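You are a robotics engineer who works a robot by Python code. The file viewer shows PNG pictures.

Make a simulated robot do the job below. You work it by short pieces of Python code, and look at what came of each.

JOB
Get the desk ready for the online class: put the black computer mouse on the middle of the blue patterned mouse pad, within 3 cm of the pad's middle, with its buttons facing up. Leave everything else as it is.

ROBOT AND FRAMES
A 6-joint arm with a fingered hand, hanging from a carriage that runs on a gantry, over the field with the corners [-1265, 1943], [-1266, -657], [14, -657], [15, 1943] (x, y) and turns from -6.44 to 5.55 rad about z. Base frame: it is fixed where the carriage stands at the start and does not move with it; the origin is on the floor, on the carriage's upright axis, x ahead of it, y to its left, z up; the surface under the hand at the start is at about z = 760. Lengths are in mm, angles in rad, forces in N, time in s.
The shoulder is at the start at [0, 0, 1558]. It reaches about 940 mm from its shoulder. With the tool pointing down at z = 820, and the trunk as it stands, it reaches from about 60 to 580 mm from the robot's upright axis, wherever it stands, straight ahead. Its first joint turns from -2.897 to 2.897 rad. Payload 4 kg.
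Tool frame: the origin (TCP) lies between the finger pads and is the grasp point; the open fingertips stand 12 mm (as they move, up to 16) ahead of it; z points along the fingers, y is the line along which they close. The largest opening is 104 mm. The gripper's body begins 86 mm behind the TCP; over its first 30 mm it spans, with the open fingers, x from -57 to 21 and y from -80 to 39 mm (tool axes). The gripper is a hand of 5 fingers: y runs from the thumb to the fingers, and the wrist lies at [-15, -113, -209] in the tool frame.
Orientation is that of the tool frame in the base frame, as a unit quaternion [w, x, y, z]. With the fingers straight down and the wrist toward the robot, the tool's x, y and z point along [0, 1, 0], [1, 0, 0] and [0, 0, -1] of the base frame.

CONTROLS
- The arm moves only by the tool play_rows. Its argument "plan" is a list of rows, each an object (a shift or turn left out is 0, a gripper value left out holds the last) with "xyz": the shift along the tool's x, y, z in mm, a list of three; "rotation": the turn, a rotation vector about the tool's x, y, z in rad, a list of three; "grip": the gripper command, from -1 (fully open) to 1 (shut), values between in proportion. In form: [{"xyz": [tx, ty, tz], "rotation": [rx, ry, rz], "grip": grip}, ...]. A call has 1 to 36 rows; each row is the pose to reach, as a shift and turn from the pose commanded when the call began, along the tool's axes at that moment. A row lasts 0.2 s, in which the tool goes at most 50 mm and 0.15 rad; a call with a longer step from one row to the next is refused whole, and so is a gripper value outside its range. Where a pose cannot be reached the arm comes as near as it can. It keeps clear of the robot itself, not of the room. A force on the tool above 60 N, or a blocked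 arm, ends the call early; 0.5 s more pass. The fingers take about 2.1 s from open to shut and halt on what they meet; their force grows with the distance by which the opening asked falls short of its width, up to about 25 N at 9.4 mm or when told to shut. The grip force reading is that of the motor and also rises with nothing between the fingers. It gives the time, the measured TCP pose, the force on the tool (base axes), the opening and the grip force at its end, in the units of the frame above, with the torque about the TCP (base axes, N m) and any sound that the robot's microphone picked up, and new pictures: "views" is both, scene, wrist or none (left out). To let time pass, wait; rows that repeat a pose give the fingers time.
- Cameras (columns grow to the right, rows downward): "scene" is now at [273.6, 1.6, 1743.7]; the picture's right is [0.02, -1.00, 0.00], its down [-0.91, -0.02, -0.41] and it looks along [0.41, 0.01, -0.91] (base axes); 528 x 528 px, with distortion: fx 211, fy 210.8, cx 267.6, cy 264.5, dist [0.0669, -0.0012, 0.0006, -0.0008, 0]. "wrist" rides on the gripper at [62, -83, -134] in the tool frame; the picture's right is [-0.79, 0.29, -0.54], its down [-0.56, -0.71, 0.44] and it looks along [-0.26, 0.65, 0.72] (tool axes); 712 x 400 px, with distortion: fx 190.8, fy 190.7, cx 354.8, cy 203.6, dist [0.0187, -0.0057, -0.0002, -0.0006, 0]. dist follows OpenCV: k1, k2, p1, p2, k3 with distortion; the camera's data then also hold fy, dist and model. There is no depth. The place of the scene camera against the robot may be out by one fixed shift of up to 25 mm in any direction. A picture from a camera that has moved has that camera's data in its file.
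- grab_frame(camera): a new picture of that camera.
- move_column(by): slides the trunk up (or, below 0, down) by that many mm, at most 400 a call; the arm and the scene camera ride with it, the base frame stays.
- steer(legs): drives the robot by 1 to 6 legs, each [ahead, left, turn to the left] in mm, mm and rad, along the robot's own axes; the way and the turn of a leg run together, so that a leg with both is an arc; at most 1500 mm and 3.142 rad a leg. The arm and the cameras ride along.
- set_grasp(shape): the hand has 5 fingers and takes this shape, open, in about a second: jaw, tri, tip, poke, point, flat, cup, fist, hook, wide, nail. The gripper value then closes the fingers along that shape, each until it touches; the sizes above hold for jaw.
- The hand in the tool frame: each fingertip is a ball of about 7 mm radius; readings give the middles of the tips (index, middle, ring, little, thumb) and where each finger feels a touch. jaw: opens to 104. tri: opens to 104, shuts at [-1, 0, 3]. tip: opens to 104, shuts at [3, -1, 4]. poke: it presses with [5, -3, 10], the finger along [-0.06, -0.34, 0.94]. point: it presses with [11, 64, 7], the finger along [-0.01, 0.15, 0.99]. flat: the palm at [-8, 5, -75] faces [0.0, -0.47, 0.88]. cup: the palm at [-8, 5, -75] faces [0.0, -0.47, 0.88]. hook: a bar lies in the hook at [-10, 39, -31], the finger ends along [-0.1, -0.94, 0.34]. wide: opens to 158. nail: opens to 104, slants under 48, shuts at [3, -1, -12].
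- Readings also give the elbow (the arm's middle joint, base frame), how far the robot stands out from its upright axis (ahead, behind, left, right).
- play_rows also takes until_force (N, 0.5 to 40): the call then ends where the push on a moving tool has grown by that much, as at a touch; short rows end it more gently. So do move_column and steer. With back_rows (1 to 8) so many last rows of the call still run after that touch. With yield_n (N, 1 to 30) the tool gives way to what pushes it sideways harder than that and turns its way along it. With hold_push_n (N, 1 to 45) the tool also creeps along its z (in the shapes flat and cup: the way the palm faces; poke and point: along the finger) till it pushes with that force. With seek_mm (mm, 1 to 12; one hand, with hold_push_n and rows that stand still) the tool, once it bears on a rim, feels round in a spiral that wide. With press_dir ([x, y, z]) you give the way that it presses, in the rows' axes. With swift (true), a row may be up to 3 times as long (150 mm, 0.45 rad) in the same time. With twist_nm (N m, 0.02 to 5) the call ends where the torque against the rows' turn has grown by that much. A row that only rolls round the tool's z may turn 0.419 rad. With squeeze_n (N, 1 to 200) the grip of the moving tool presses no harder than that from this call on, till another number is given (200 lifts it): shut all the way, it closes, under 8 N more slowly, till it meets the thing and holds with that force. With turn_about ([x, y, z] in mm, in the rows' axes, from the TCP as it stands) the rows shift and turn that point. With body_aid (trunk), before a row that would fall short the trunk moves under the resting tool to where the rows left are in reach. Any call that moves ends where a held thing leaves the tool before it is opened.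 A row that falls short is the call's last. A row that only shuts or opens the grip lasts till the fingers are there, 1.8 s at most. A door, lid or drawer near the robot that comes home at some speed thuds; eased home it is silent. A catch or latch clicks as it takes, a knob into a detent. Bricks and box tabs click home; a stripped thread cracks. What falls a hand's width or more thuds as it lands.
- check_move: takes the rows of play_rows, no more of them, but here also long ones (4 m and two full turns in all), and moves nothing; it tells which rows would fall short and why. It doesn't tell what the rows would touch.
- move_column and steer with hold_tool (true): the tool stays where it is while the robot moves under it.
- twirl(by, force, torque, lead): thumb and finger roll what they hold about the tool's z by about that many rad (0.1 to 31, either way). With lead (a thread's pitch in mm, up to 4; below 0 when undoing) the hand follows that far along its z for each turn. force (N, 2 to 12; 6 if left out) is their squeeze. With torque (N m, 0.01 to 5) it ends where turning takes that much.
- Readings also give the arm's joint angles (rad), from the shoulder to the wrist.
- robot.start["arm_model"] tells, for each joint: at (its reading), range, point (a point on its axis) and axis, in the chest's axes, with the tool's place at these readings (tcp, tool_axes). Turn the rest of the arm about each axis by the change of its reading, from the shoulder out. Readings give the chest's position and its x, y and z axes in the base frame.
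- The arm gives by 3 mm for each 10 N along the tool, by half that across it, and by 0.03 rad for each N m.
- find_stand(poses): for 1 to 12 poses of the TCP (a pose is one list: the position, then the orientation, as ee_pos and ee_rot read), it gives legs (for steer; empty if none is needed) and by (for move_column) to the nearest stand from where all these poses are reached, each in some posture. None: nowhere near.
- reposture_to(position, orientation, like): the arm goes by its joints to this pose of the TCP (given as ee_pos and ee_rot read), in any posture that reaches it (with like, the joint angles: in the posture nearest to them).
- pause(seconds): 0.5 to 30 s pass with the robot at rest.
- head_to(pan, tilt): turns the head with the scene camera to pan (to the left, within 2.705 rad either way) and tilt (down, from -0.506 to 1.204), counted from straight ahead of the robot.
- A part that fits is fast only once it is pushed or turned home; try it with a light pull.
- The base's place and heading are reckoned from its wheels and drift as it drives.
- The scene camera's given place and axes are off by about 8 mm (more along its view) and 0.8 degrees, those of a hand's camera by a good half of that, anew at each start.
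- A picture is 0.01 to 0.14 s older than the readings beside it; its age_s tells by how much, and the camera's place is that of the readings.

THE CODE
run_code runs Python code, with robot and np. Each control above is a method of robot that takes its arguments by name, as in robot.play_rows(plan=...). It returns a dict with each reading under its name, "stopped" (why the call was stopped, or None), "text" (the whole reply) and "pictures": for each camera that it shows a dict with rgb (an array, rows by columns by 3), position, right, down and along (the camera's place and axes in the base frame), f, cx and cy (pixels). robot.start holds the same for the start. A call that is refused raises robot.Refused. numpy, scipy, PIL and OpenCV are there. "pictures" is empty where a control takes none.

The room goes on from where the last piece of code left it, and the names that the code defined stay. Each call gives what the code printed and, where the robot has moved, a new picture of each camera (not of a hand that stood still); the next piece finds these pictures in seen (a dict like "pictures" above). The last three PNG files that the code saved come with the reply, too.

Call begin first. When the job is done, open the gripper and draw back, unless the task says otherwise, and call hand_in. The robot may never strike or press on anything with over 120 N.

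Request:
begin()

```text
The code runs in /workdir/runs/start0.
time_s: 0.0
ee_pos: [335.2, -245.1, 961.1]
ee_rot: [0.0, 0.707, 0.707, -0.001]
ft_force: [0.8, 0.1, 0.0]
wrist_torque: [-0.03, -0.02, 0.01]
opening: 103.4
grip_force: 0.1
shape: jaw
fingertips: [[10.5, 58.3, 3.4], [-10.1, 59.5, 3.9], [-30.9, 58.9, -0.5], [-54.3, 55.3, -17.6], [-0.3, -59.3, 1.8]]
joint angles: [1.075, 0.049, 0.0, 1.602, -1.176, -0.96, 0.126]
elbow: [27.8, -48.7, 1181.1]
trunk travel left (down, up): [-508.0, 90.0]
robot x, y, heading: [-1.6, 0.6, -0.003]
stands out: [412.0, 96.0, 96.0, 312.0]
chest position: [-0.4, -0.9, 1557.8]
chest axes: [[1.0, 0.0, 0.0], [0.0, 1.0, 0.0], [0.0, 0.0, 1.0]]
head pan, tilt: [0.021, 1.154]
at 0 s; pictures: scene, wrist
```

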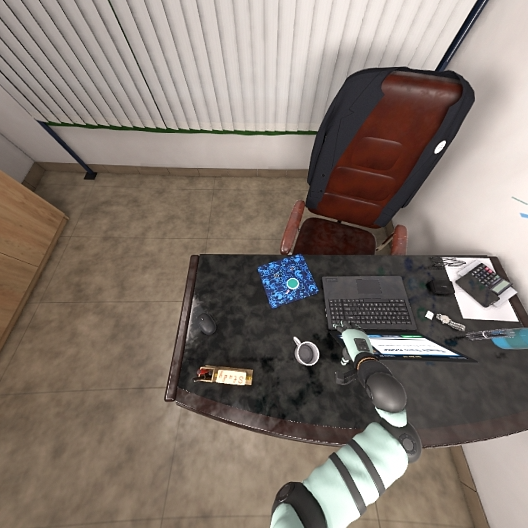

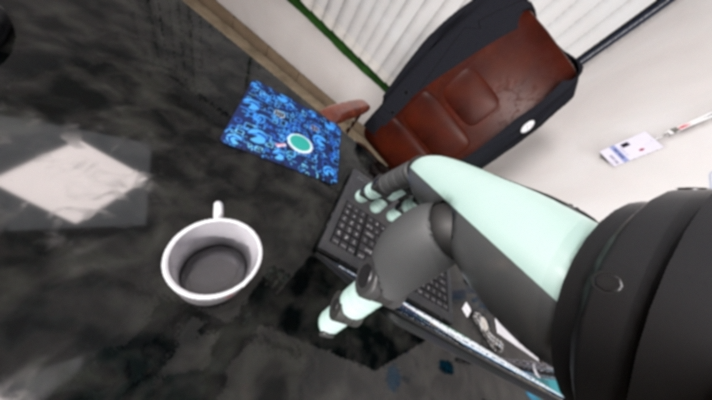

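```python
from PIL import Image
import cv2, json
st=robot.start
print({k:v for k,v in st.items() if k not in('pictures','text')})
for k,p in st['pictures'].items():
    print(k,{a:b for a,b in p.items() if a!='rgb'})
def crop(p,box,s,name,gamma=1.0):
    im=p['rgb'] if isinstance(p,dict) else p
    x0,y0,x1,y1=box
    c=im[y0:y1,x0:x1].astype(np.float32)/255
    c=(np.clip(c,0,1)**gamma*255).astype(np.uint8)
    c=cv2.resize(c,None,fx=s,fy=s,interpolation=cv2.INTER_CUBIC)
    Image.fromarray(c).save(name)
crop(st['pictures']['scene'],(150,230,350,420),5,'a.png',0.6)
crop(st['pictures']['scene'],(328,230,528,420),5,'b.png',0.6)
crop(st['pictures']['wrist'],(200,60,380,210),5,'c.png',0.8)
```

```text
{'stopped': None, 'time_s': 0.0, 'ee_pos': [335.2, -245.1, 961.1], 'ee_rot': [0.0, 0.707, 0.707, -0.001], 'ft_force': [0.8, 0.1, 0.0], 'wrist_torque': [-0.03, -0.02, 0.01], 'opening': 103.4, 'grip_force': 0.1, 'shape': 'jaw', 'fingertips': [[10.5, 58.3, 3.4], [-10.1, 59.5, 3.9], [-30.9, 58.9, -0.5], [-54.3, 55.3, -17.6], [-0.3, -59.3, 1.8]], 'joint angles': [1.075, 0.049, 0.0, 1.602, -1.176, -0.96, 0.126], 'elbow': [27.8, -48.7, 1181.1], 'trunk travel left (down, up)': [-508.0, 90.0], 'robot x, y, heading': [-1.6, 0.6, -0.003], 'stands out': [412.0, 96.0, 96.0, 312.0], 'chest position': [-0.4, -0.9, 1557.8], 'chest axes': [[1.0, 0.0, 0.0], [0.0, 1.0, 0.0], [0.0, 0.0, 1.0]], 'head pan, tilt': [0.021, 1.154], 'arm_model': {'at': [1.07582, 0.04904, 0.0, 1.60291, -1.1767, -0.95993, 0.12479], 'range': [[-2.86234, 2.86234], [-1.15192, 2.16421], [0.0, 0.0], [0.03491, 2.56563], [-1.46608, 1.46608], [-2.00713, 2.00713], [-3.00197, 3.00197]], 'point': [[0.0, 0.0, 102.8], [0.0, 0.0, 0.0], [2.6, -4.9, -112.6], [26.6, -49.2, -373.6], [144.5, -267.6, -391.0], [222.2, -259.6, -388.6], [264.3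, -259.6, -444.5]], 'axis': [[0.0, 0.0, -1.0], [-0.88, -0.4751, 0.0], [0.0, 0.0, 0.0], [-0.88, -0.4751, 0.0], [0.0385, -0.0713, -0.9967], [0.0993, -0.9922, 0.0749], [0.6018, 0.0, -0.7986]], 'slides': [False, False, False, False, False, False, False], 'tcp': [335.7, -244.6, -597.8], 'tool_axes': [[0.0001, 1.0, 0.0001], [1.0, -0.0001, 0.0], [0.0, 0.0001, -1.0]]}}
scene {'position': array([2.7360e+02, 1.6000e+00, 1.7437e+03]), 'right': array([ 0.0205, -0.9998,  0.    ]), 'down': array([-0.9141, -0.0188, -0.4051]), 'along': array([ 0.405 ,  0.0083, -0.9143]), 'f': 211.0, 'cx': 267.6, 'cy': 264.5, 'fy': 210.8, 'dist': array([ 0.0669, -0.0012,  0.0006, -0.0008,  0.    ]), 'model': 'radial', 'age_s': 0.041}
wrist {'position': array([ 253.1, -182. , 1094.9]), 'right': array([ 0.2889, -0.7883,  0.5432]), 'down': array([-0.7056, -0.5588, -0.4357]), 'along': array([ 0.647 , -0.2575, -0.7177]), 'f': 190.8, 'cx': 354.8, 'cy': 203.6, 'fy': 190.7, 'dist': array([ 0.0187, -0.0057, -0.0002, -0.0006,  0.    ]), 'model': 'radial', 'age_s': 0.034}
at 0 s; pictures: a.png, b.png, c.png
```

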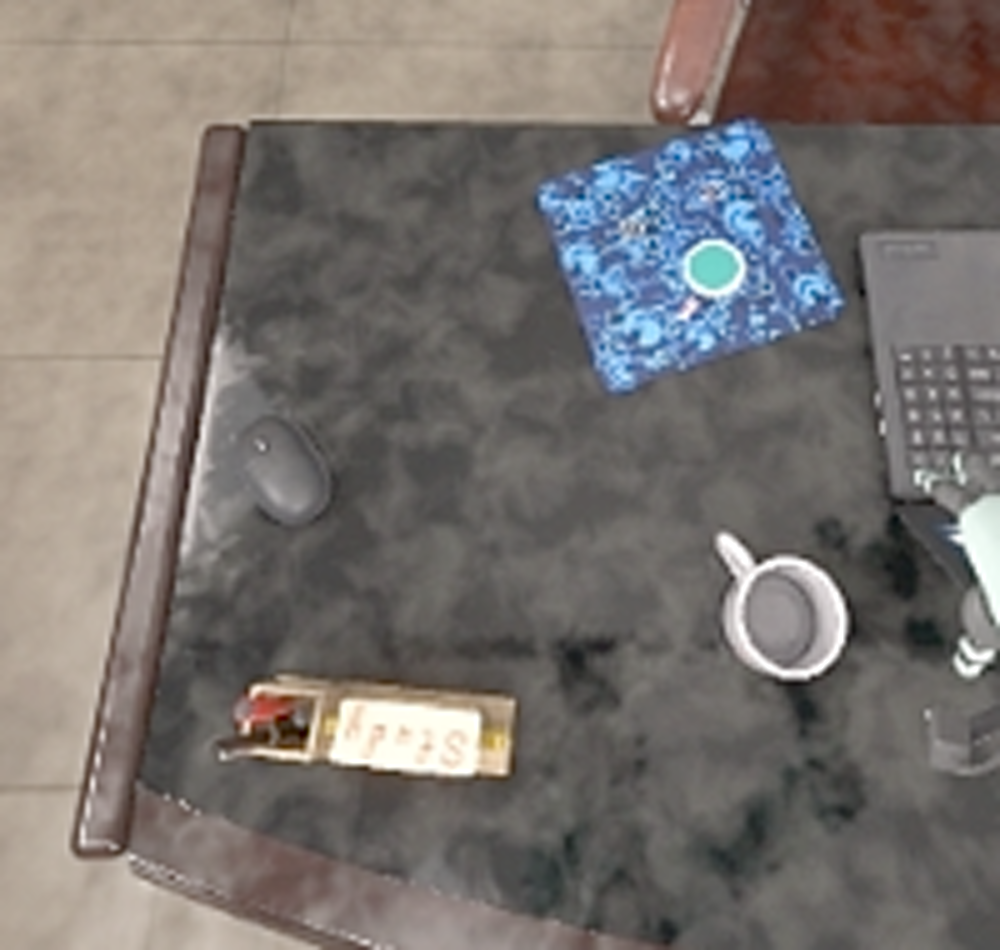

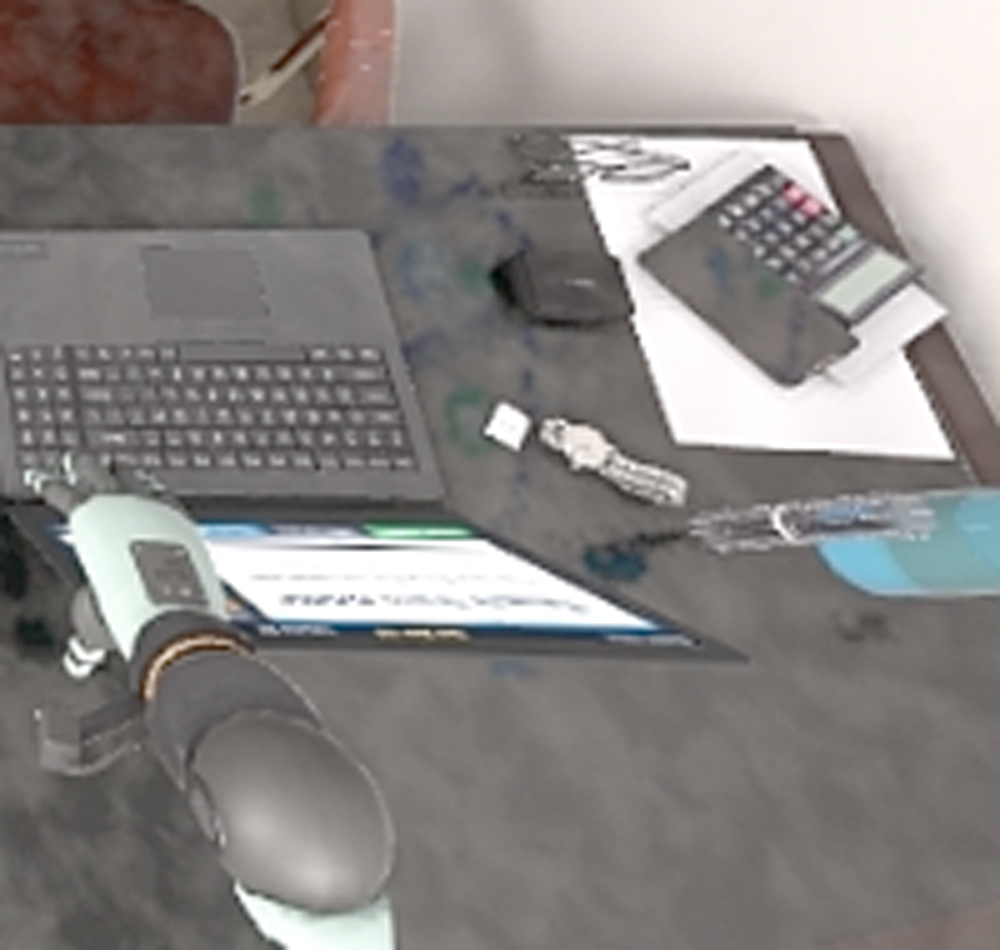

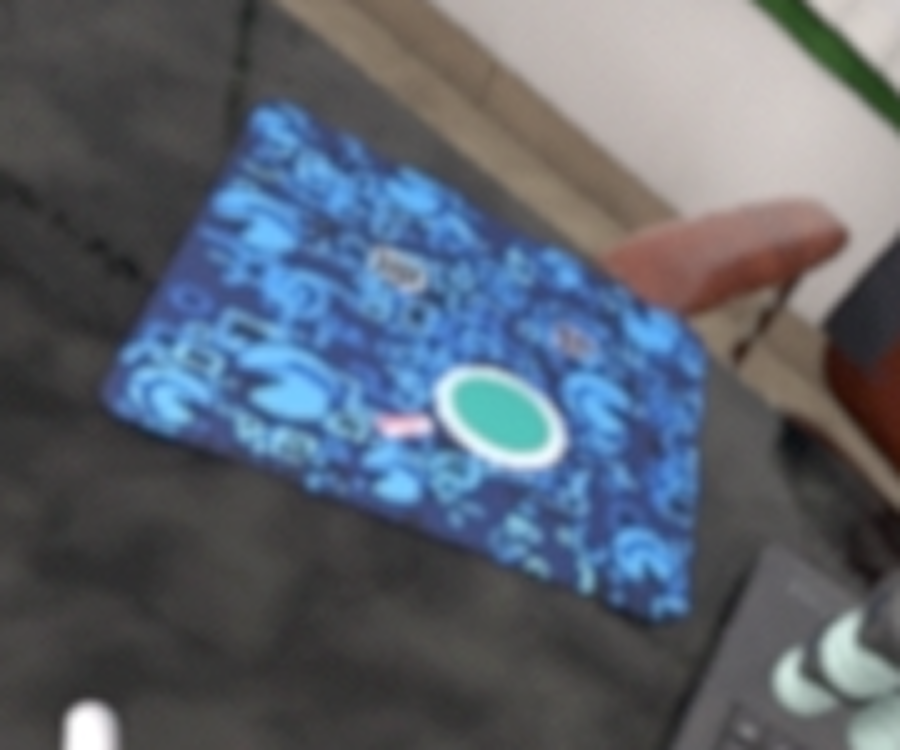

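```python
from scipy.spatial.transform import Rotation as Rot
def K(p): return np.array([[p['f'],0,p['cx']],[0,p['fy'],p['cy']],[0,0,1]])
def ray(p,u,v):
    n=cv2.undistortPointsIter(np.array([[[u,v]]],float),K(p),np.array(p['dist']),None,None,(3,100,1e-9))[0,0]
    d=n[0]*np.array(p['right'])+n[1]*np.array(p['down'])+np.array(p['along'])
    return np.array(p['position']),d/np.linalg.norm(d)
def onz(p,u,v,z=760):
    o,d=ray(p,u,v); return o+d*(z-o[2])/d[2]
def proj(p,P):
    P=np.atleast_2d(P)-np.array(p['position'])
    c=np.stack([P@p['right'],P@p['down'],P@p['along']],1)
    return cv2.projectPoints(c.astype(float),np.zeros(3),np.zeros(3),K(p),np.array(p['dist']))[0][:,0]
def tri(obs):
    A=np.zeros((3,3));b=np.zeros(3)
    for p,u,v in obs:
        o,d=ray(p,u,v);M=np.eye(3)-np.outer(d,d);A+=M;b+=M@o
    X=np.linalg.solve(A,b)
    return X,[np.round(proj(p,X)[0]-[u,v],1) for p,u,v in obs]
def ortho(p,x0,x1,y0,y1,z,s=3,gamma=1):
    xs=np.arange(x1,x0,-1/s);ys=np.arange(y1,y0,-1/s)
    X,Y=np.meshgrid(xs,ys,indexing='ij')
    P=np.stack([X.ravel(),Y.ravel(),np.full(X.size,z)],1)-np.array(p['position'])
    a=(P@p['right'])/(P@p['along']);b=(P@p['down'])/(P@p['along'])
    k1,k2,p1,p2,k3=p['dist'];r2=a*a+b*b;f=1+k1*r2+k2*r2*r2
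    u=(a*f+2*p1*a*b+p2*(r2+2*a*a))*p['f']+p['cx'];v=(b*f+p1*(r2+2*b*b)+2*p2*a*b)*p['fy']+p['cy']
    im=cv2.remap(p['rgb'],u.reshape(X.shape).astype(np.float32),v.reshape(X.shape).astype(np.float32),cv2.INTER_CUBIC)
    return ((im/255.)**gamma*255).astype(np.uint8)
np.set_printoptions(precision=1,suppress=True)
S0=st['pictures']['scene'];W0=st['pictures']['wrist']
def c2(x,y,x0,y0,s): return (x0+(x+.5)/s-.5,y0+(y+.5)/s-.5)
for n,(x,y) in dict(padA=(533,187),padB=(760,113),padC=(850,312),padD=(612,398),green=(714,267),mouse=(288,470),mug=(785,617),pen=(270,720),penR=(515,735)).items():
    print(n,onz(S0,*c2(x,y,150,230,5)))
for n,(x,y) in dict(padA=(262,92),padB=(710,335),padC=(688,630),padD=(95,405),green=(502,417)).items():
    print(n,onz(W0,*c2(x,y,200,60,5)))
print(tri([(S0,*c2(714,267,150,230,5)),(W0,*c2(502,417,200,60,5))]))
print('black',onz(S0,440,287,775))
print('laptop top', onz(S0,477,361,960), onz(S0,417,330,770),onz(S0,328,330,770))
```

```text
padA [694.3  68.  760. ]
padB [ 783.4 -165.7  760. ]
padC [ 570.1 -242.   760. ]
padD [482.4 -14.6 760. ]
green [ 612.6 -113.1  760. ]
mouse [413.4 275.6 760. ]
mug [ 301.2 -163.8  760. ]
pen [218.3 260.7 760. ]
penR [209.6  61.  760. ]
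padA [694.3  61.6 760. ]
padB [ 779.4 -169.5  760. ]
padC [ 569.7 -242.9  760. ]
padD [488.4 -13.7 760. ]
green [ 612. -116.  760.]
(array([ 614.1, -114.5,  757.3]), [array([ 0.2, -0.1]), array([-0.5, -0.1])])
black [ 605.7 -788.3  775. ]
laptop top [ 297.2 -668.3  960. ] [ 410.1 -638.6  770. ] [ 395.6 -261.4  770. ]
at 0 s; pictures: none, as the robot has not moved
```

```python
last=st
def Rq(q): return Rot.from_quat([q[1],q[2],q[3],q[0]])
def qR(R): q=R.as_quat(); return [float(q[3]),float(q[0]),float(q[1]),float(q[2])]
def show(r):
    for k in ['stopped','ee_pos','ee_rot','ft_force','opening','grip_force','joint angles','elbow','robot x, y, heading','trunk travel left (down, up)']:
        print(' ',k,r.get(k))
def rows_to(P,R=None,step=30,astep=0.1,grip=None,frm=None):
    frm=frm or last
    p0=np.array(frm['ee_pos']);R0=Rq(frm['ee_rot'])
    R=R0 if R is None else R
    d=R0.inv().apply(np.array(P,float)-p0);rv=(R0.inv()*R).as_rotvec()
    n=max(1,int(np.ceil(max(np.linalg.norm(d)/step,np.linalg.norm(rv)/astep))))
    rows=[]
    for i in range(1,n+1):
        r={'xyz':(d*i/n).tolist(),'rotation':(rv*i/n).tolist()}
        if grip is not None:r['grip']=grip
        rows.append(r)
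    return rows
def go(P,R=None,step=30,astep=0.1,grip=None,**kw):
    global last
    rows=rows_to(P,R,step,astep,grip)
    last=robot.play_rows(plan=rows,**kw)
    return last
print(robot.check_move(plan=rows_to([335,-245,1100]))['text'])
r=go([335,-245,1100]);show(r)
```

```text
would fall short: row 2, 3, 4, 5 (row 2: joint 4 at its end (1 is at the shoulder); short by 6.0 mm and 0.0 rad; no clear posture reaches the last pose from here; it does with the tool turned by [-0.367, -0.367, 0.0] rad about the base axes; with body_aid the robot looks for a place from which the rows are in reach)
fingertips at the last pose, as now bent (base frame): [[393.0, -234.0, 1096.0], [394.0, -255.0, 1095.0], [394.0, -276.0, 1099.0], [390.0, -300.0, 1117.0], [276.0, -245.0, 1097.0]]
  stopped None
  ee_pos [335.5, -243.7, 1010.7]
  ee_rot [0.001, 0.708, 0.706, -0.001]
  ft_force [0.3, 0.1, -0.2]
  opening 103.7
  grip_force 0.2
  joint angles [1.093, 0.105, 0.0, 1.735, -1.464, -1.005, 0.452]
  elbow [35.6, -66.1, 1188.7]
  robot x, y, heading [-1.6, 0.6, -0.003]
  trunk travel left (down, up) [-508.0, 90.0]
at 1 s; pictures: scene, wrist
```

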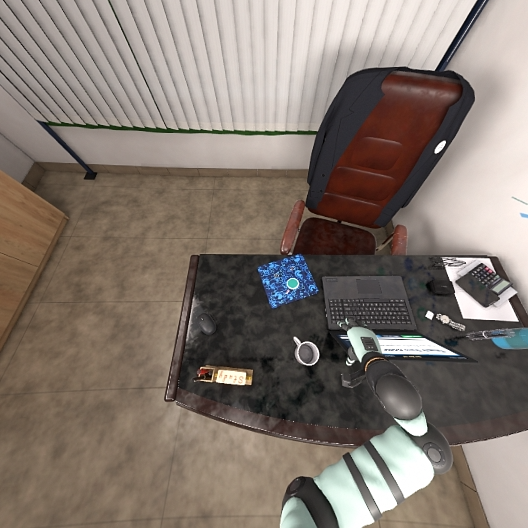

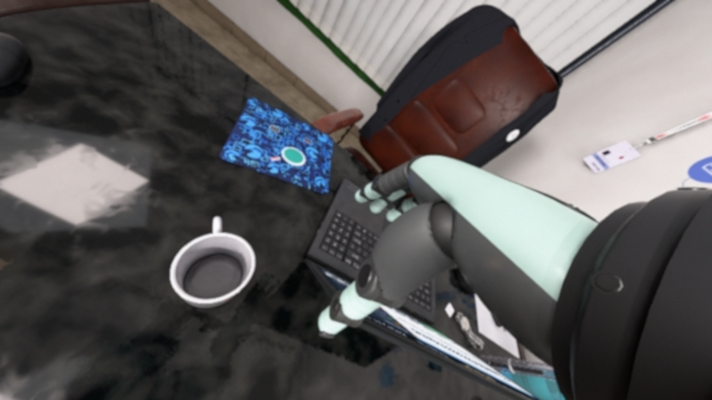

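```python
S1=seen['scene'];W1=seen['wrist']
print('bottle base',onz(S0,495,338),'pen',onz(S0,467,335), 'desk corner',onz(S0,497,256))
last=robot.move_column(by=85);show(last)
last=robot.steer(legs=[[0,-350,0]]);show(last)
```

```text
bottle base [ 394.8 -942.5  760. ] pen [ 400.9 -839.7  760. ] desk corner [  778.2 -1104.7   760. ]
  stopped None
  ee_pos [336.2, -244.0, 1094.7]
  ee_rot [0.0, 0.707, 0.707, -0.001]
  ft_force [-0.1, 0.6, 0.1]
  opening 103.7
  grip_force 0.0
  joint angles [1.091, 0.11, 0.0, 1.73, -1.466, -1.004, 0.454]
  elbow [35.6, -68.8, 1271.5]
  robot x, y, heading [-1.6, 0.6, -0.003]
  trunk travel left (down, up) [-593.0, 5.0]
  stopped None
  ee_pos [337.2, -598.8, 1096.9]
  ee_rot [0.0, 0.707, 0.707, -0.001]
  ft_force [-0.2, -2.5, -0.4]
  opening 103.7
  grip_force 0.1
  joint angles [1.091, 0.11, 0.0, 1.73, -1.468, -1.004, 0.456]
  elbow [36.4, -424.7, 1273.9]
  robot x, y, heading [2.1, -356.5, 0.0]
  trunk travel left (down, up) [-593.0, 5.0]
at 5 s; pictures: scene, wrist
```

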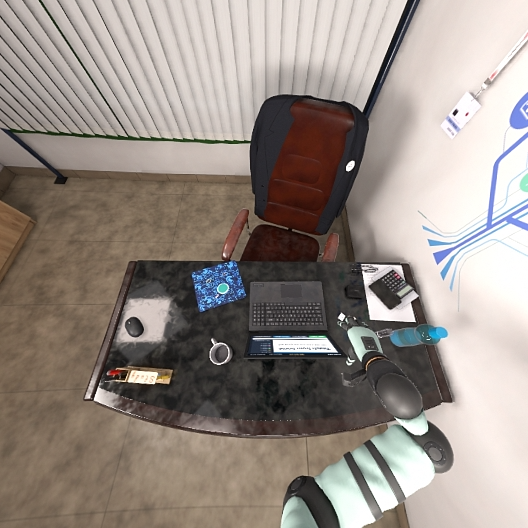

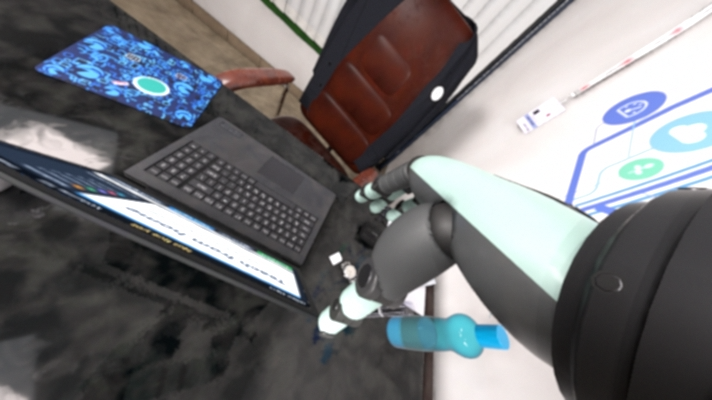

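```python
S2=seen['scene'];W2=seen['wrist']
R0=Rq([0,0.7071,0.7071,0])
def Rz(a): return Rot.from_rotvec([0,0,a])
def Ry(a): return Rot.from_rotvec([0,a,0])
def Rx(a): return Rot.from_rotvec([a,0,0])
for P,R in [([520,-680,1060],Rz(-0.5)*R0),([520,-680,1060],Rz(-0.5)*Ry(-0.2)*R0),([520,-680,1060],Rz(-0.3)*Ry(-0.2)*R0),([560,-700,1050],Rz(-0.4)*Ry(-0.2)*R0)]:
    print(robot.check_move(plan=rows_to(P,R))['text'])
    cam=dict(W2);cam['position']=np.array(P)+R.apply([62,-83,-134])
    for k,v in dict(right=[-0.79,0.29,-0.54],down=[-0.56,-0.71,0.44],along=[-0.26,0.65,0.72]).items():cam[k]=R.apply(v)
    print(proj(cam,[605,-788,775]))
```

```text
every row is in reach
fingertips at the last pose, as now bent (base frame): [[577.0, -697.0, 1056.0], [568.0, -716.0, 1054.0], [558.0, -735.0, 1058.0], [543.0, -754.0, 1076.0], [469.0, -651.0, 1056.0]]
[[324.6 244.7]]
every row is in reach
fingertips at the last pose, as now bent (base frame): [[576.0, -697.0, 1067.0], [567.0, -716.0, 1066.0], [557.0, -734.0, 1070.0], [539.0, -752.0, 1087.0], [470.0, -652.0, 1045.0]]
[[311.  268.8]]
every row is in reach
fingertips at the last pose, as now bent (base frame): [[579.0, -686.0, 1067.0], [574.0, -706.0, 1066.0], [567.0, -726.0, 1070.0], [553.0, -747.0, 1087.0], [466.0, -662.0, 1045.0]]
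[[317.8 278.8]]
every row is in reach
fingertips at the last pose, as now bent (base frame): [[618.0, -711.0, 1057.0], [611.0, -731.0, 1056.0], [602.0, -750.0, 1060.0], [586.0, -769.0, 1077.0], [508.0, -677.0, 1035.0]]
[[308.3 290.4]]
at 5 s; pictures: scene, wrist
```

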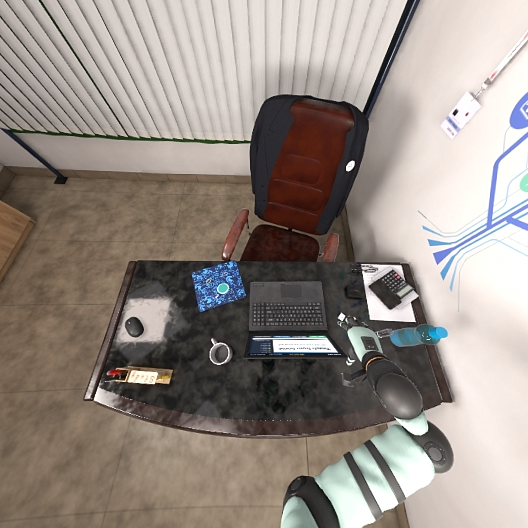

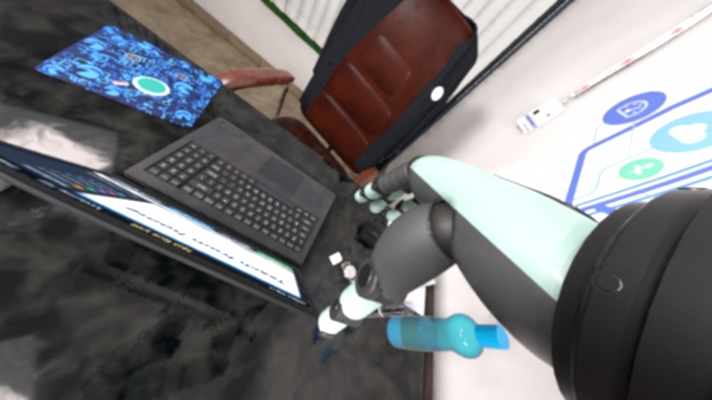

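```python
r=go([520,-680,1060],Rz(-0.5)*R0,views='both');show(r)
W3=r['pictures']['wrist'];S3=r['pictures']['scene']
u,v=proj(W3,[605,-788,775])[0].astype(int)
crop(W3,(u-60,v-60,u+60,v+60),7,'a.png',0.5)
```

```text
stopped None
  ee_pos [520.4, -680.3, 1057.8]
  ee_rot [-0.002, 0.858, 0.513, -0.002]
  ft_force [-0.2, -0.1, -0.5]
  opening 103.7
  grip_force 0.1
  joint angles [0.628, 0.4, 0.0, 1.152, -0.127, -0.909, -0.007]
  elbow [146.9, -458.5, 1308.8]
  robot x, y, heading [2.0, -356.5, 0.0]
  trunk travel left (down, up) [-593.0, 5.0]
at 7 s; pictures: scene, wrist, a.png
```

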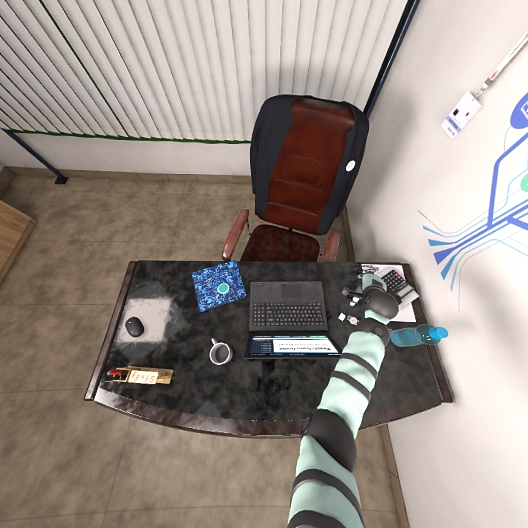

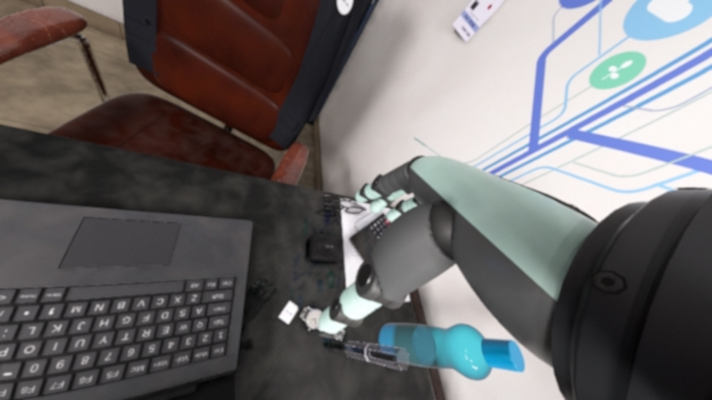

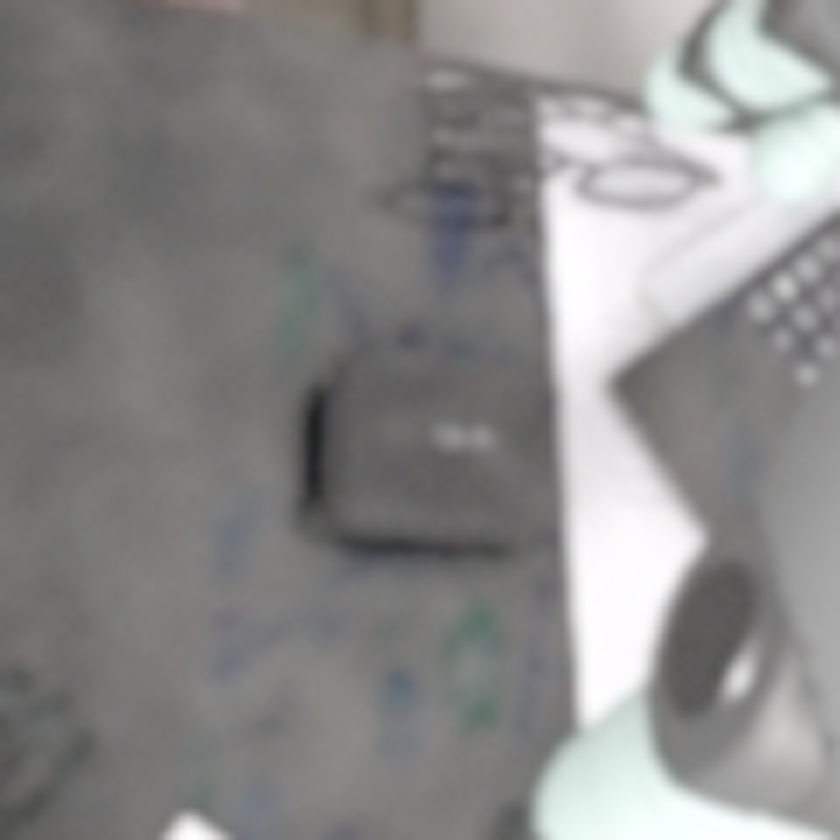

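```python
r=go([400,-560,1090],Rz(-0.3)*R0);show(r)
last=robot.steer(legs=[[0,760,0]]);show(last)
```

```text
stopped None
  ee_pos [400.4, -560.2, 1092.2]
  ee_rot [0.004, 0.806, 0.592, 0.002]
  ft_force [0.2, -0.2, 0.1]
  opening 103.7
  grip_force 0.1
  joint angles [0.698, -0.031, 0.0, 1.829, -0.562, -1.121, 0.197]
  elbow [18.1, -370.4, 1263.5]
  robot x, y, heading [2.1, -356.5, 0.0]
  trunk travel left (down, up) [-593.0, 5.0]
  stopped None
  ee_pos [399.8, 182.3, 1091.8]
  ee_rot [0.003, 0.806, 0.592, 0.003]
  ft_force [0.5, -0.1, 0.6]
  opening 103.7
  grip_force 0.0
  joint angles [0.7, -0.03, 0.0, 1.831, -0.567, -1.122, 0.201]
  elbow [19.4, 369.1, 1265.8]
  robot x, y, heading [-0.4, 390.2, 0.002]
  trunk travel left (down, up) [-593.0, 5.0]
at 12 s; pictures: scene, wrist
```

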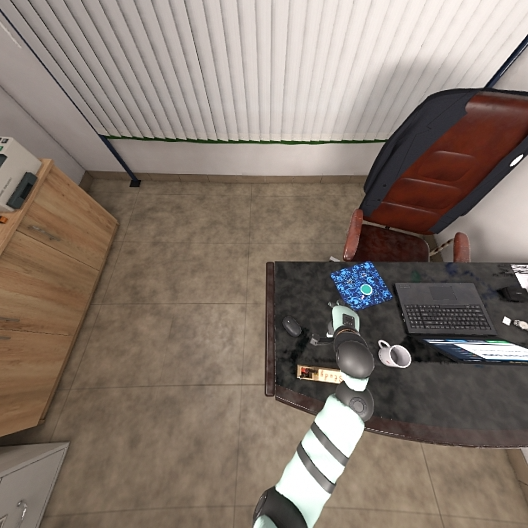

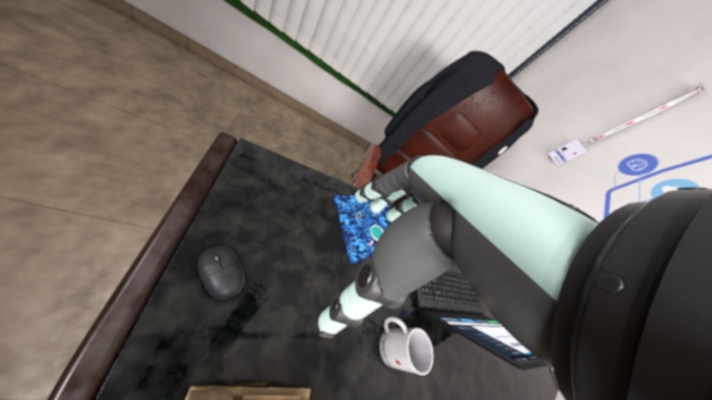

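```python
S4=seen['scene'];W4=seen['wrist']
crop(W4,(170,220,280,330),8,'a.png',0.55)
crop(S4,(255,290,355,400),8,'b.png',0.55)
crop(S2,(90,295,190,405),8,'c.png',0.55)
```

```text
at 12 s; pictures: a.png, b.png, c.png
```

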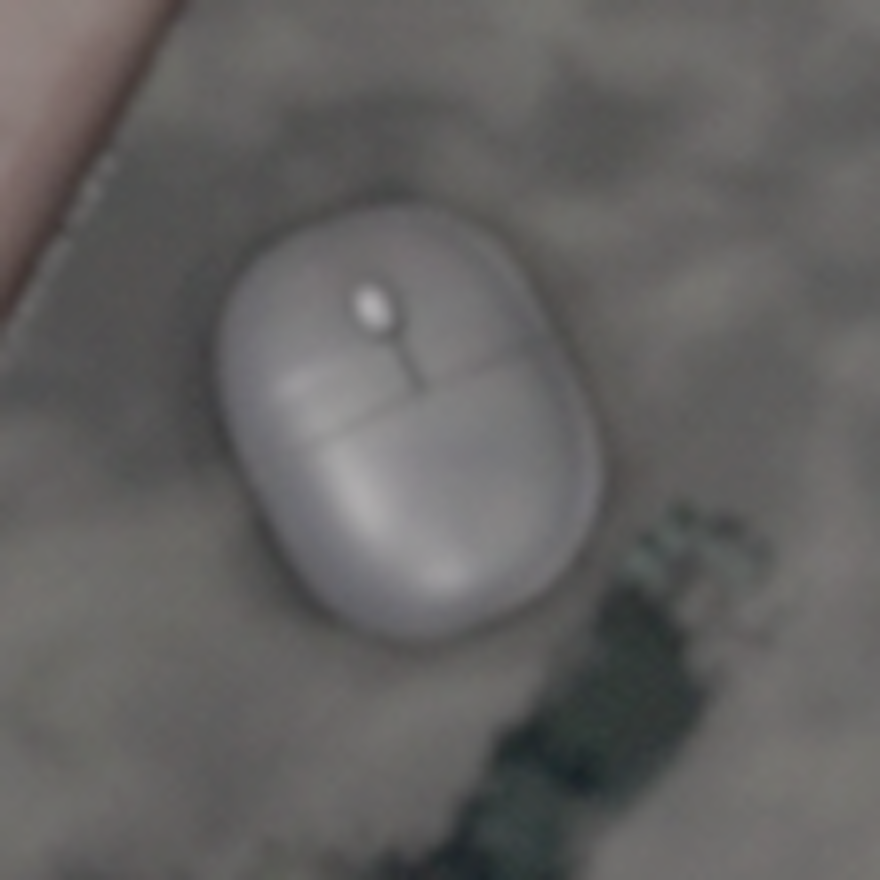

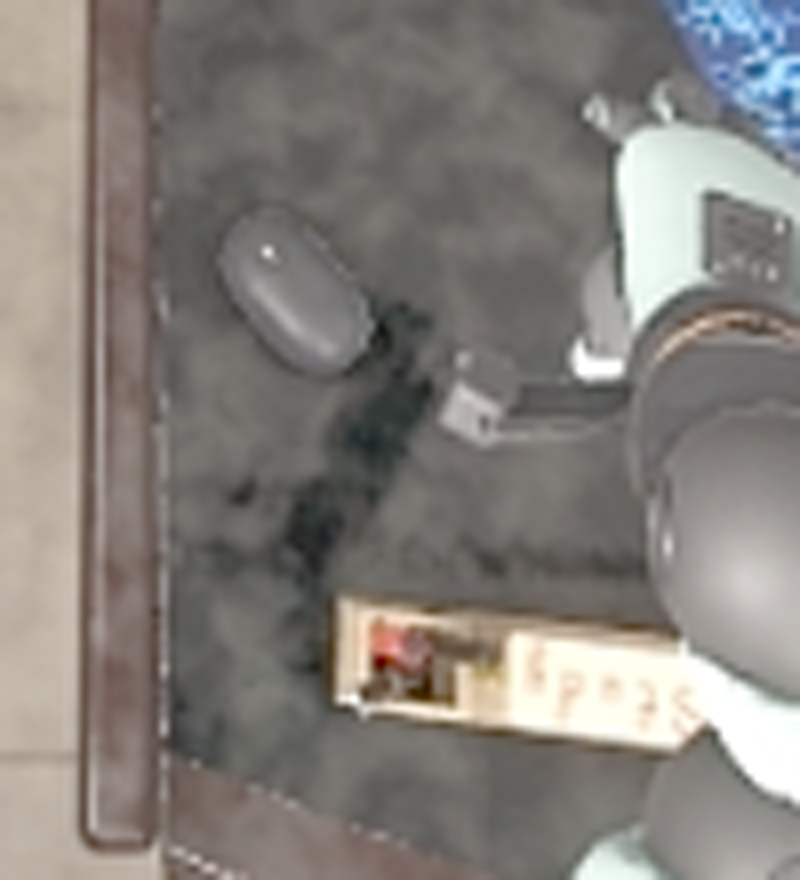

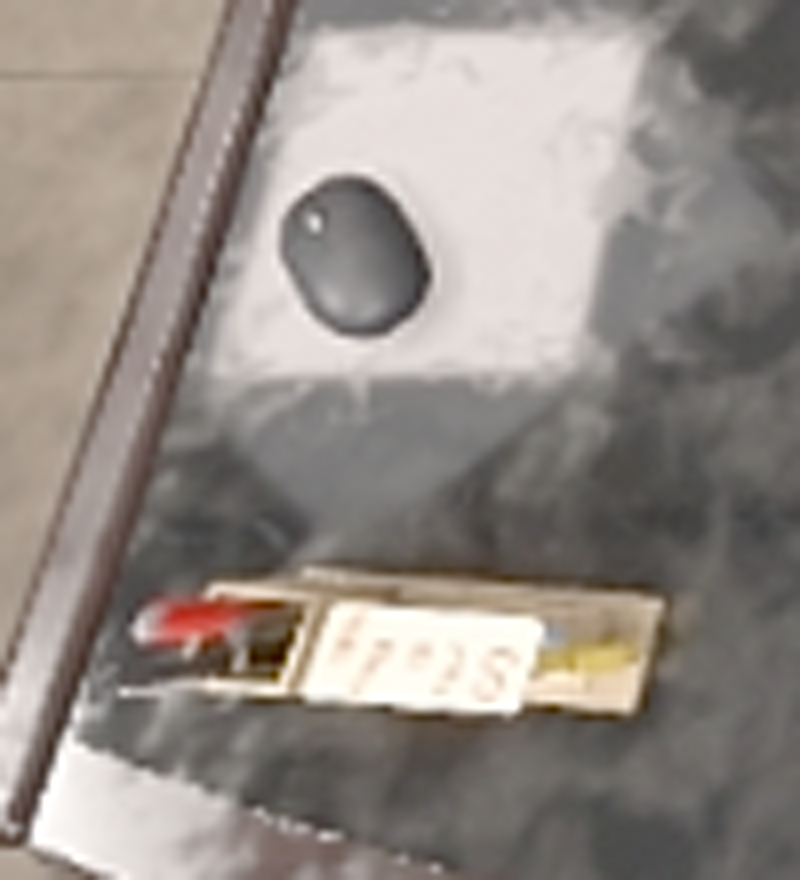

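```python
print('wheel',tri([(W4,*c2(372,307,170,220,8)),(S4,*c2(268,252,255,290,8)),(S2,*c2(315,220,90,295,8)),(S0,*c2(261,445,150,230,5))]))
print('redpen',tri([(S4,*c2(385,635,255,290,8)),(S2,*c2(150,625,90,295,8)),(S0,*c2(245,712,150,230,5))]))
def grid(im,x0,x1,y0,y1,s,stp=20):
    im=np.ascontiguousarray(im)
    ov=im.copy()
    for x in range(int(np.ceil(x0/stp))*stp,int(x1),stp):
        r=int((x1-x)*s);cv2.line(ov,(0,r),(im.shape[1],r),(255,255,0),1);cv2.putText(im,str(x),(2,r-2),0,0.4,(255,255,0),1);cv2.putText(ov,str(x),(2,r-2),0,0.4,(255,255,0),1)
    for y in range(int(np.ceil(y0/stp))*stp,int(y1),stp):
        c=int((y1-y)*s);cv2.line(ov,(c,0),(c,im.shape[0]),(255,255,0),1);cv2.putText(im,str(y),(c+2,12),0,0.4,(255,255,0),1);cv2.putText(ov,str(y),(c+2,12),0,0.4,(255,255,0),1)
    return cv2.addWeighted(im,0.75,ov,0.25,0)
B=(330,490,190,350)
ims=[grid(ortho(p,*B,772,3,0.55),*B,3) for p in (W4,S4,S0)]
Image.fromarray(np.hstack(ims)).save('a.png')
```

```text
wheel (array([431.8, 292.2, 796.8]), [array([-3. ,  2.3]), array([0.7, 1.2]), array([ 0.4, -1.6]), array([-0. , -0.7])])
redpen (array([232.8, 248.4, 889.5]), [array([0.6, 2.7]), array([ 1.4, -2.1]), array([-0.9, -0.8])])
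at 12 s; pictures: a.png
```

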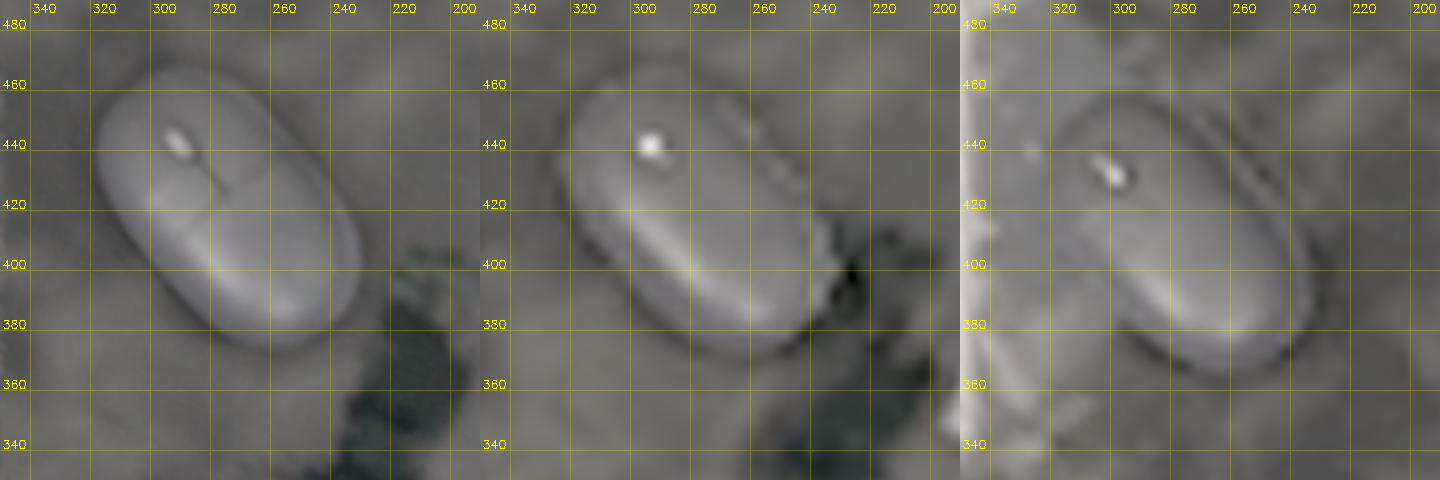

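```python
Rg=Rz(-0.89)*R0
print(robot.find_stand(poses=[[420,274,778]+qR(Rg),[420,274,900]+qR(Rg)])['text'])
for yaw in [-0.89,-0.4,0,0.5,0.9,1.3,1.57]:
    Rp=Rz(yaw)*R0
    print(yaw,robot.find_stand(poses=[[632,-88,780]+qR(Rp),[632,-88,880]+qR(Rp)])['text'])
print(robot.check_move(plan=rows_to([420,274,1050],Rg))['text'])
```

```text
legs: []
by: -200.0
-0.89 legs: [[11.5, -224.5, 0.0]]
by: -500.0
-0.4 legs: [[11.4, -299.5, 0.0]]
by: -500.0
0 legs: [[11.4, -299.5, 0.0]]
by: -500.0
0.5 legs: [[0.0, -525.0, 0.0]]
by: -400.0
0.9 legs: [[10.9, -674.5, 0.0]]
by: -400.0
1.3 legs: [[0.0, -600.0, 0.0]]
by: -400.0
1.57 legs: None
by: None
every row is in reach
fingertips at the last pose, as now bent (base frame): [[465.0, 235.0, 1047.0], [449.0, 221.0, 1046.0], [433.0, 208.0, 1050.0], [412.0, 196.0, 1068.0], [383.0, 319.0, 1048.0]]
at 12 s; pictures: scene, wrist
```

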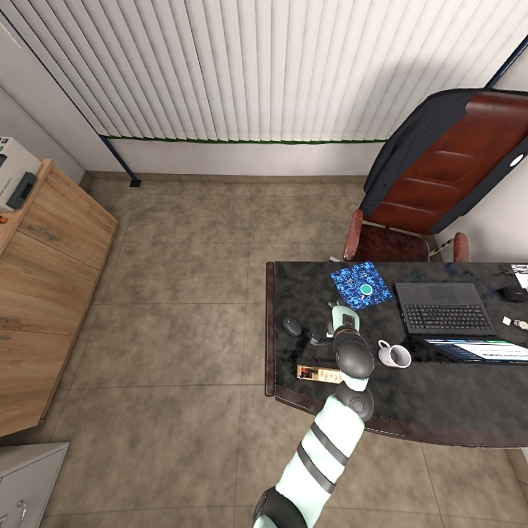

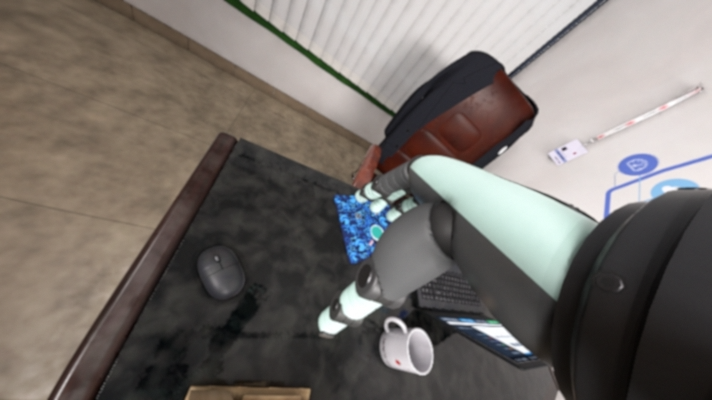

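```python
r=go([420,274,1080],Rg,views='wrist');W5=r['pictures']['wrist'];show(r)
last=robot.move_column(by=-190);show(last)
last=robot.set_grasp(shape='tri');print(last['text'])
```

```text
stopped None
  ee_pos [420.2, 275.6, 1081.0]
  ee_rot [-0.001, 0.943, 0.333, 0.002]
  ft_force [-0.4, 0.0, -0.4]
  opening 103.7
  grip_force 0.1
  joint angles [-0.12, 0.065, 0.0, 1.719, 1.297, -1.014, -0.342]
  elbow [58.6, 396.0, 1270.7]
  robot x, y, heading [-0.4, 390.5, 0.002]
  trunk travel left (down, up) [-593.0, 5.0]
  stopped None
  ee_pos [420.8, 274.7, 890.4]
  ee_rot [-0.001, 0.943, 0.333, 0.001]
  ft_force [0.5, -0.4, 0.0]
  opening 103.7
  grip_force 0.1
  joint angles [-0.119, 0.066, 0.0, 1.719, 1.297, -1.016, -0.346]
  elbow [62.4, 395.5, 1079.3]
  robot x, y, heading [-0.4, 390.5, 0.002]
  trunk travel left (down, up) [-403.0, 195.0]
time_s: 17.8
ee_pos: [420.2, 274.3, 891.0]
ee_rot: [-0.001, 0.943, 0.333, 0.0]
ft_force: [-0.5, -0.1, 0.1]
wrist_torque: [0.02, 0.0, -0.02]
opening: 103.8
grip_force: 0.0
shape: tri
fingertips: [[10.5, 58.3, 3.4], [-10.1, 59.5, 3.9], [-25.5, -7.3, -49.2], [-41.9, -9.5, -57.3], [-0.3, -59.3, 1.8]]
joint angles: [-0.119, 0.066, 0.0, 1.719, 1.295, -1.014, -0.344]
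elbow: [62.4, 395.5, 1079.3]
trunk travel left (down, up): [-403.0, 195.0]
robot x, y, heading: [-0.4, 390.5, 0.002]
stands out: [477.0, 94.0, 94.0, 185.0]
chest position: [0.2, 388.5, 1452.2]
chest axes: [[1.0, 0.001, 0.0], [-0.001, 1.0, 0.0], [0.0, 0.0, 1.0]]
head pan, tilt: [0.021, 1.154]
at 18 s; pictures: scene, wrist
```

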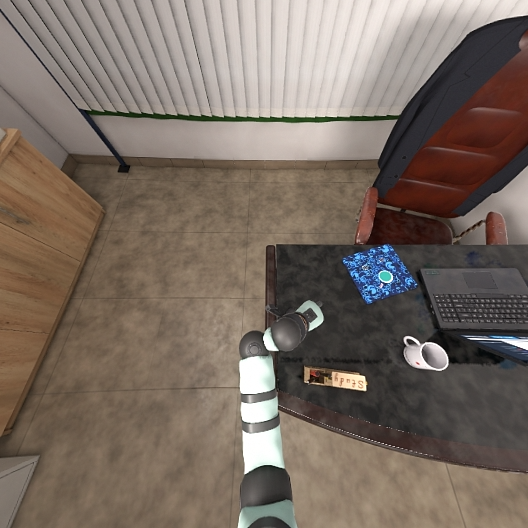

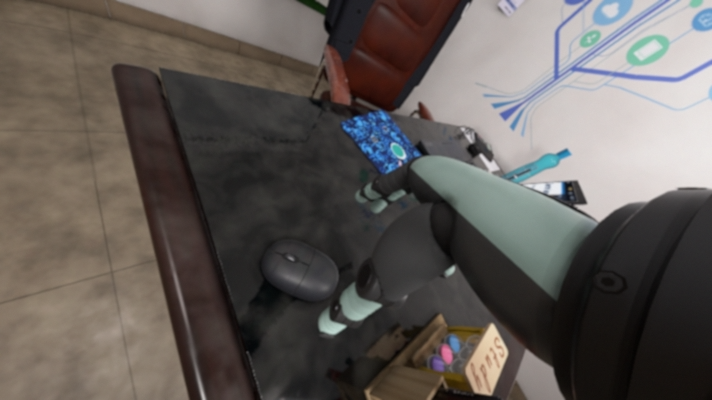

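```python
S6=seen['scene'];W6=seen['wrist']
crop(W6,(245,220,355,320),8,'a.png',0.55)
u,v=proj(W5,[420,274,772])[0].astype(int);print(u,v)
crop(W5,(u-45,v-45,u+45,v+45),8,'b.png',0.55)
ims=[grid(ortho(p,*B,772,3,0.55),*B,3) for p in (W4,W5,W6)]
Image.fromarray(np.hstack(ims)).save('c.png')
print(robot.check_move(plan=rows_to([420,274,775],Rg))['text'])
```

```text
273 287
every row is in reach
fingertips at the last pose, as now bent (base frame): [[465.0, 235.0, 772.0], [449.0, 221.0, 771.0], [395.0, 262.0, 824.0], [381.0, 255.0, 832.0], [383.0, 319.0, 773.0]]
at 18 s; pictures: scene, wrist, a.png, b.png, c.png
```

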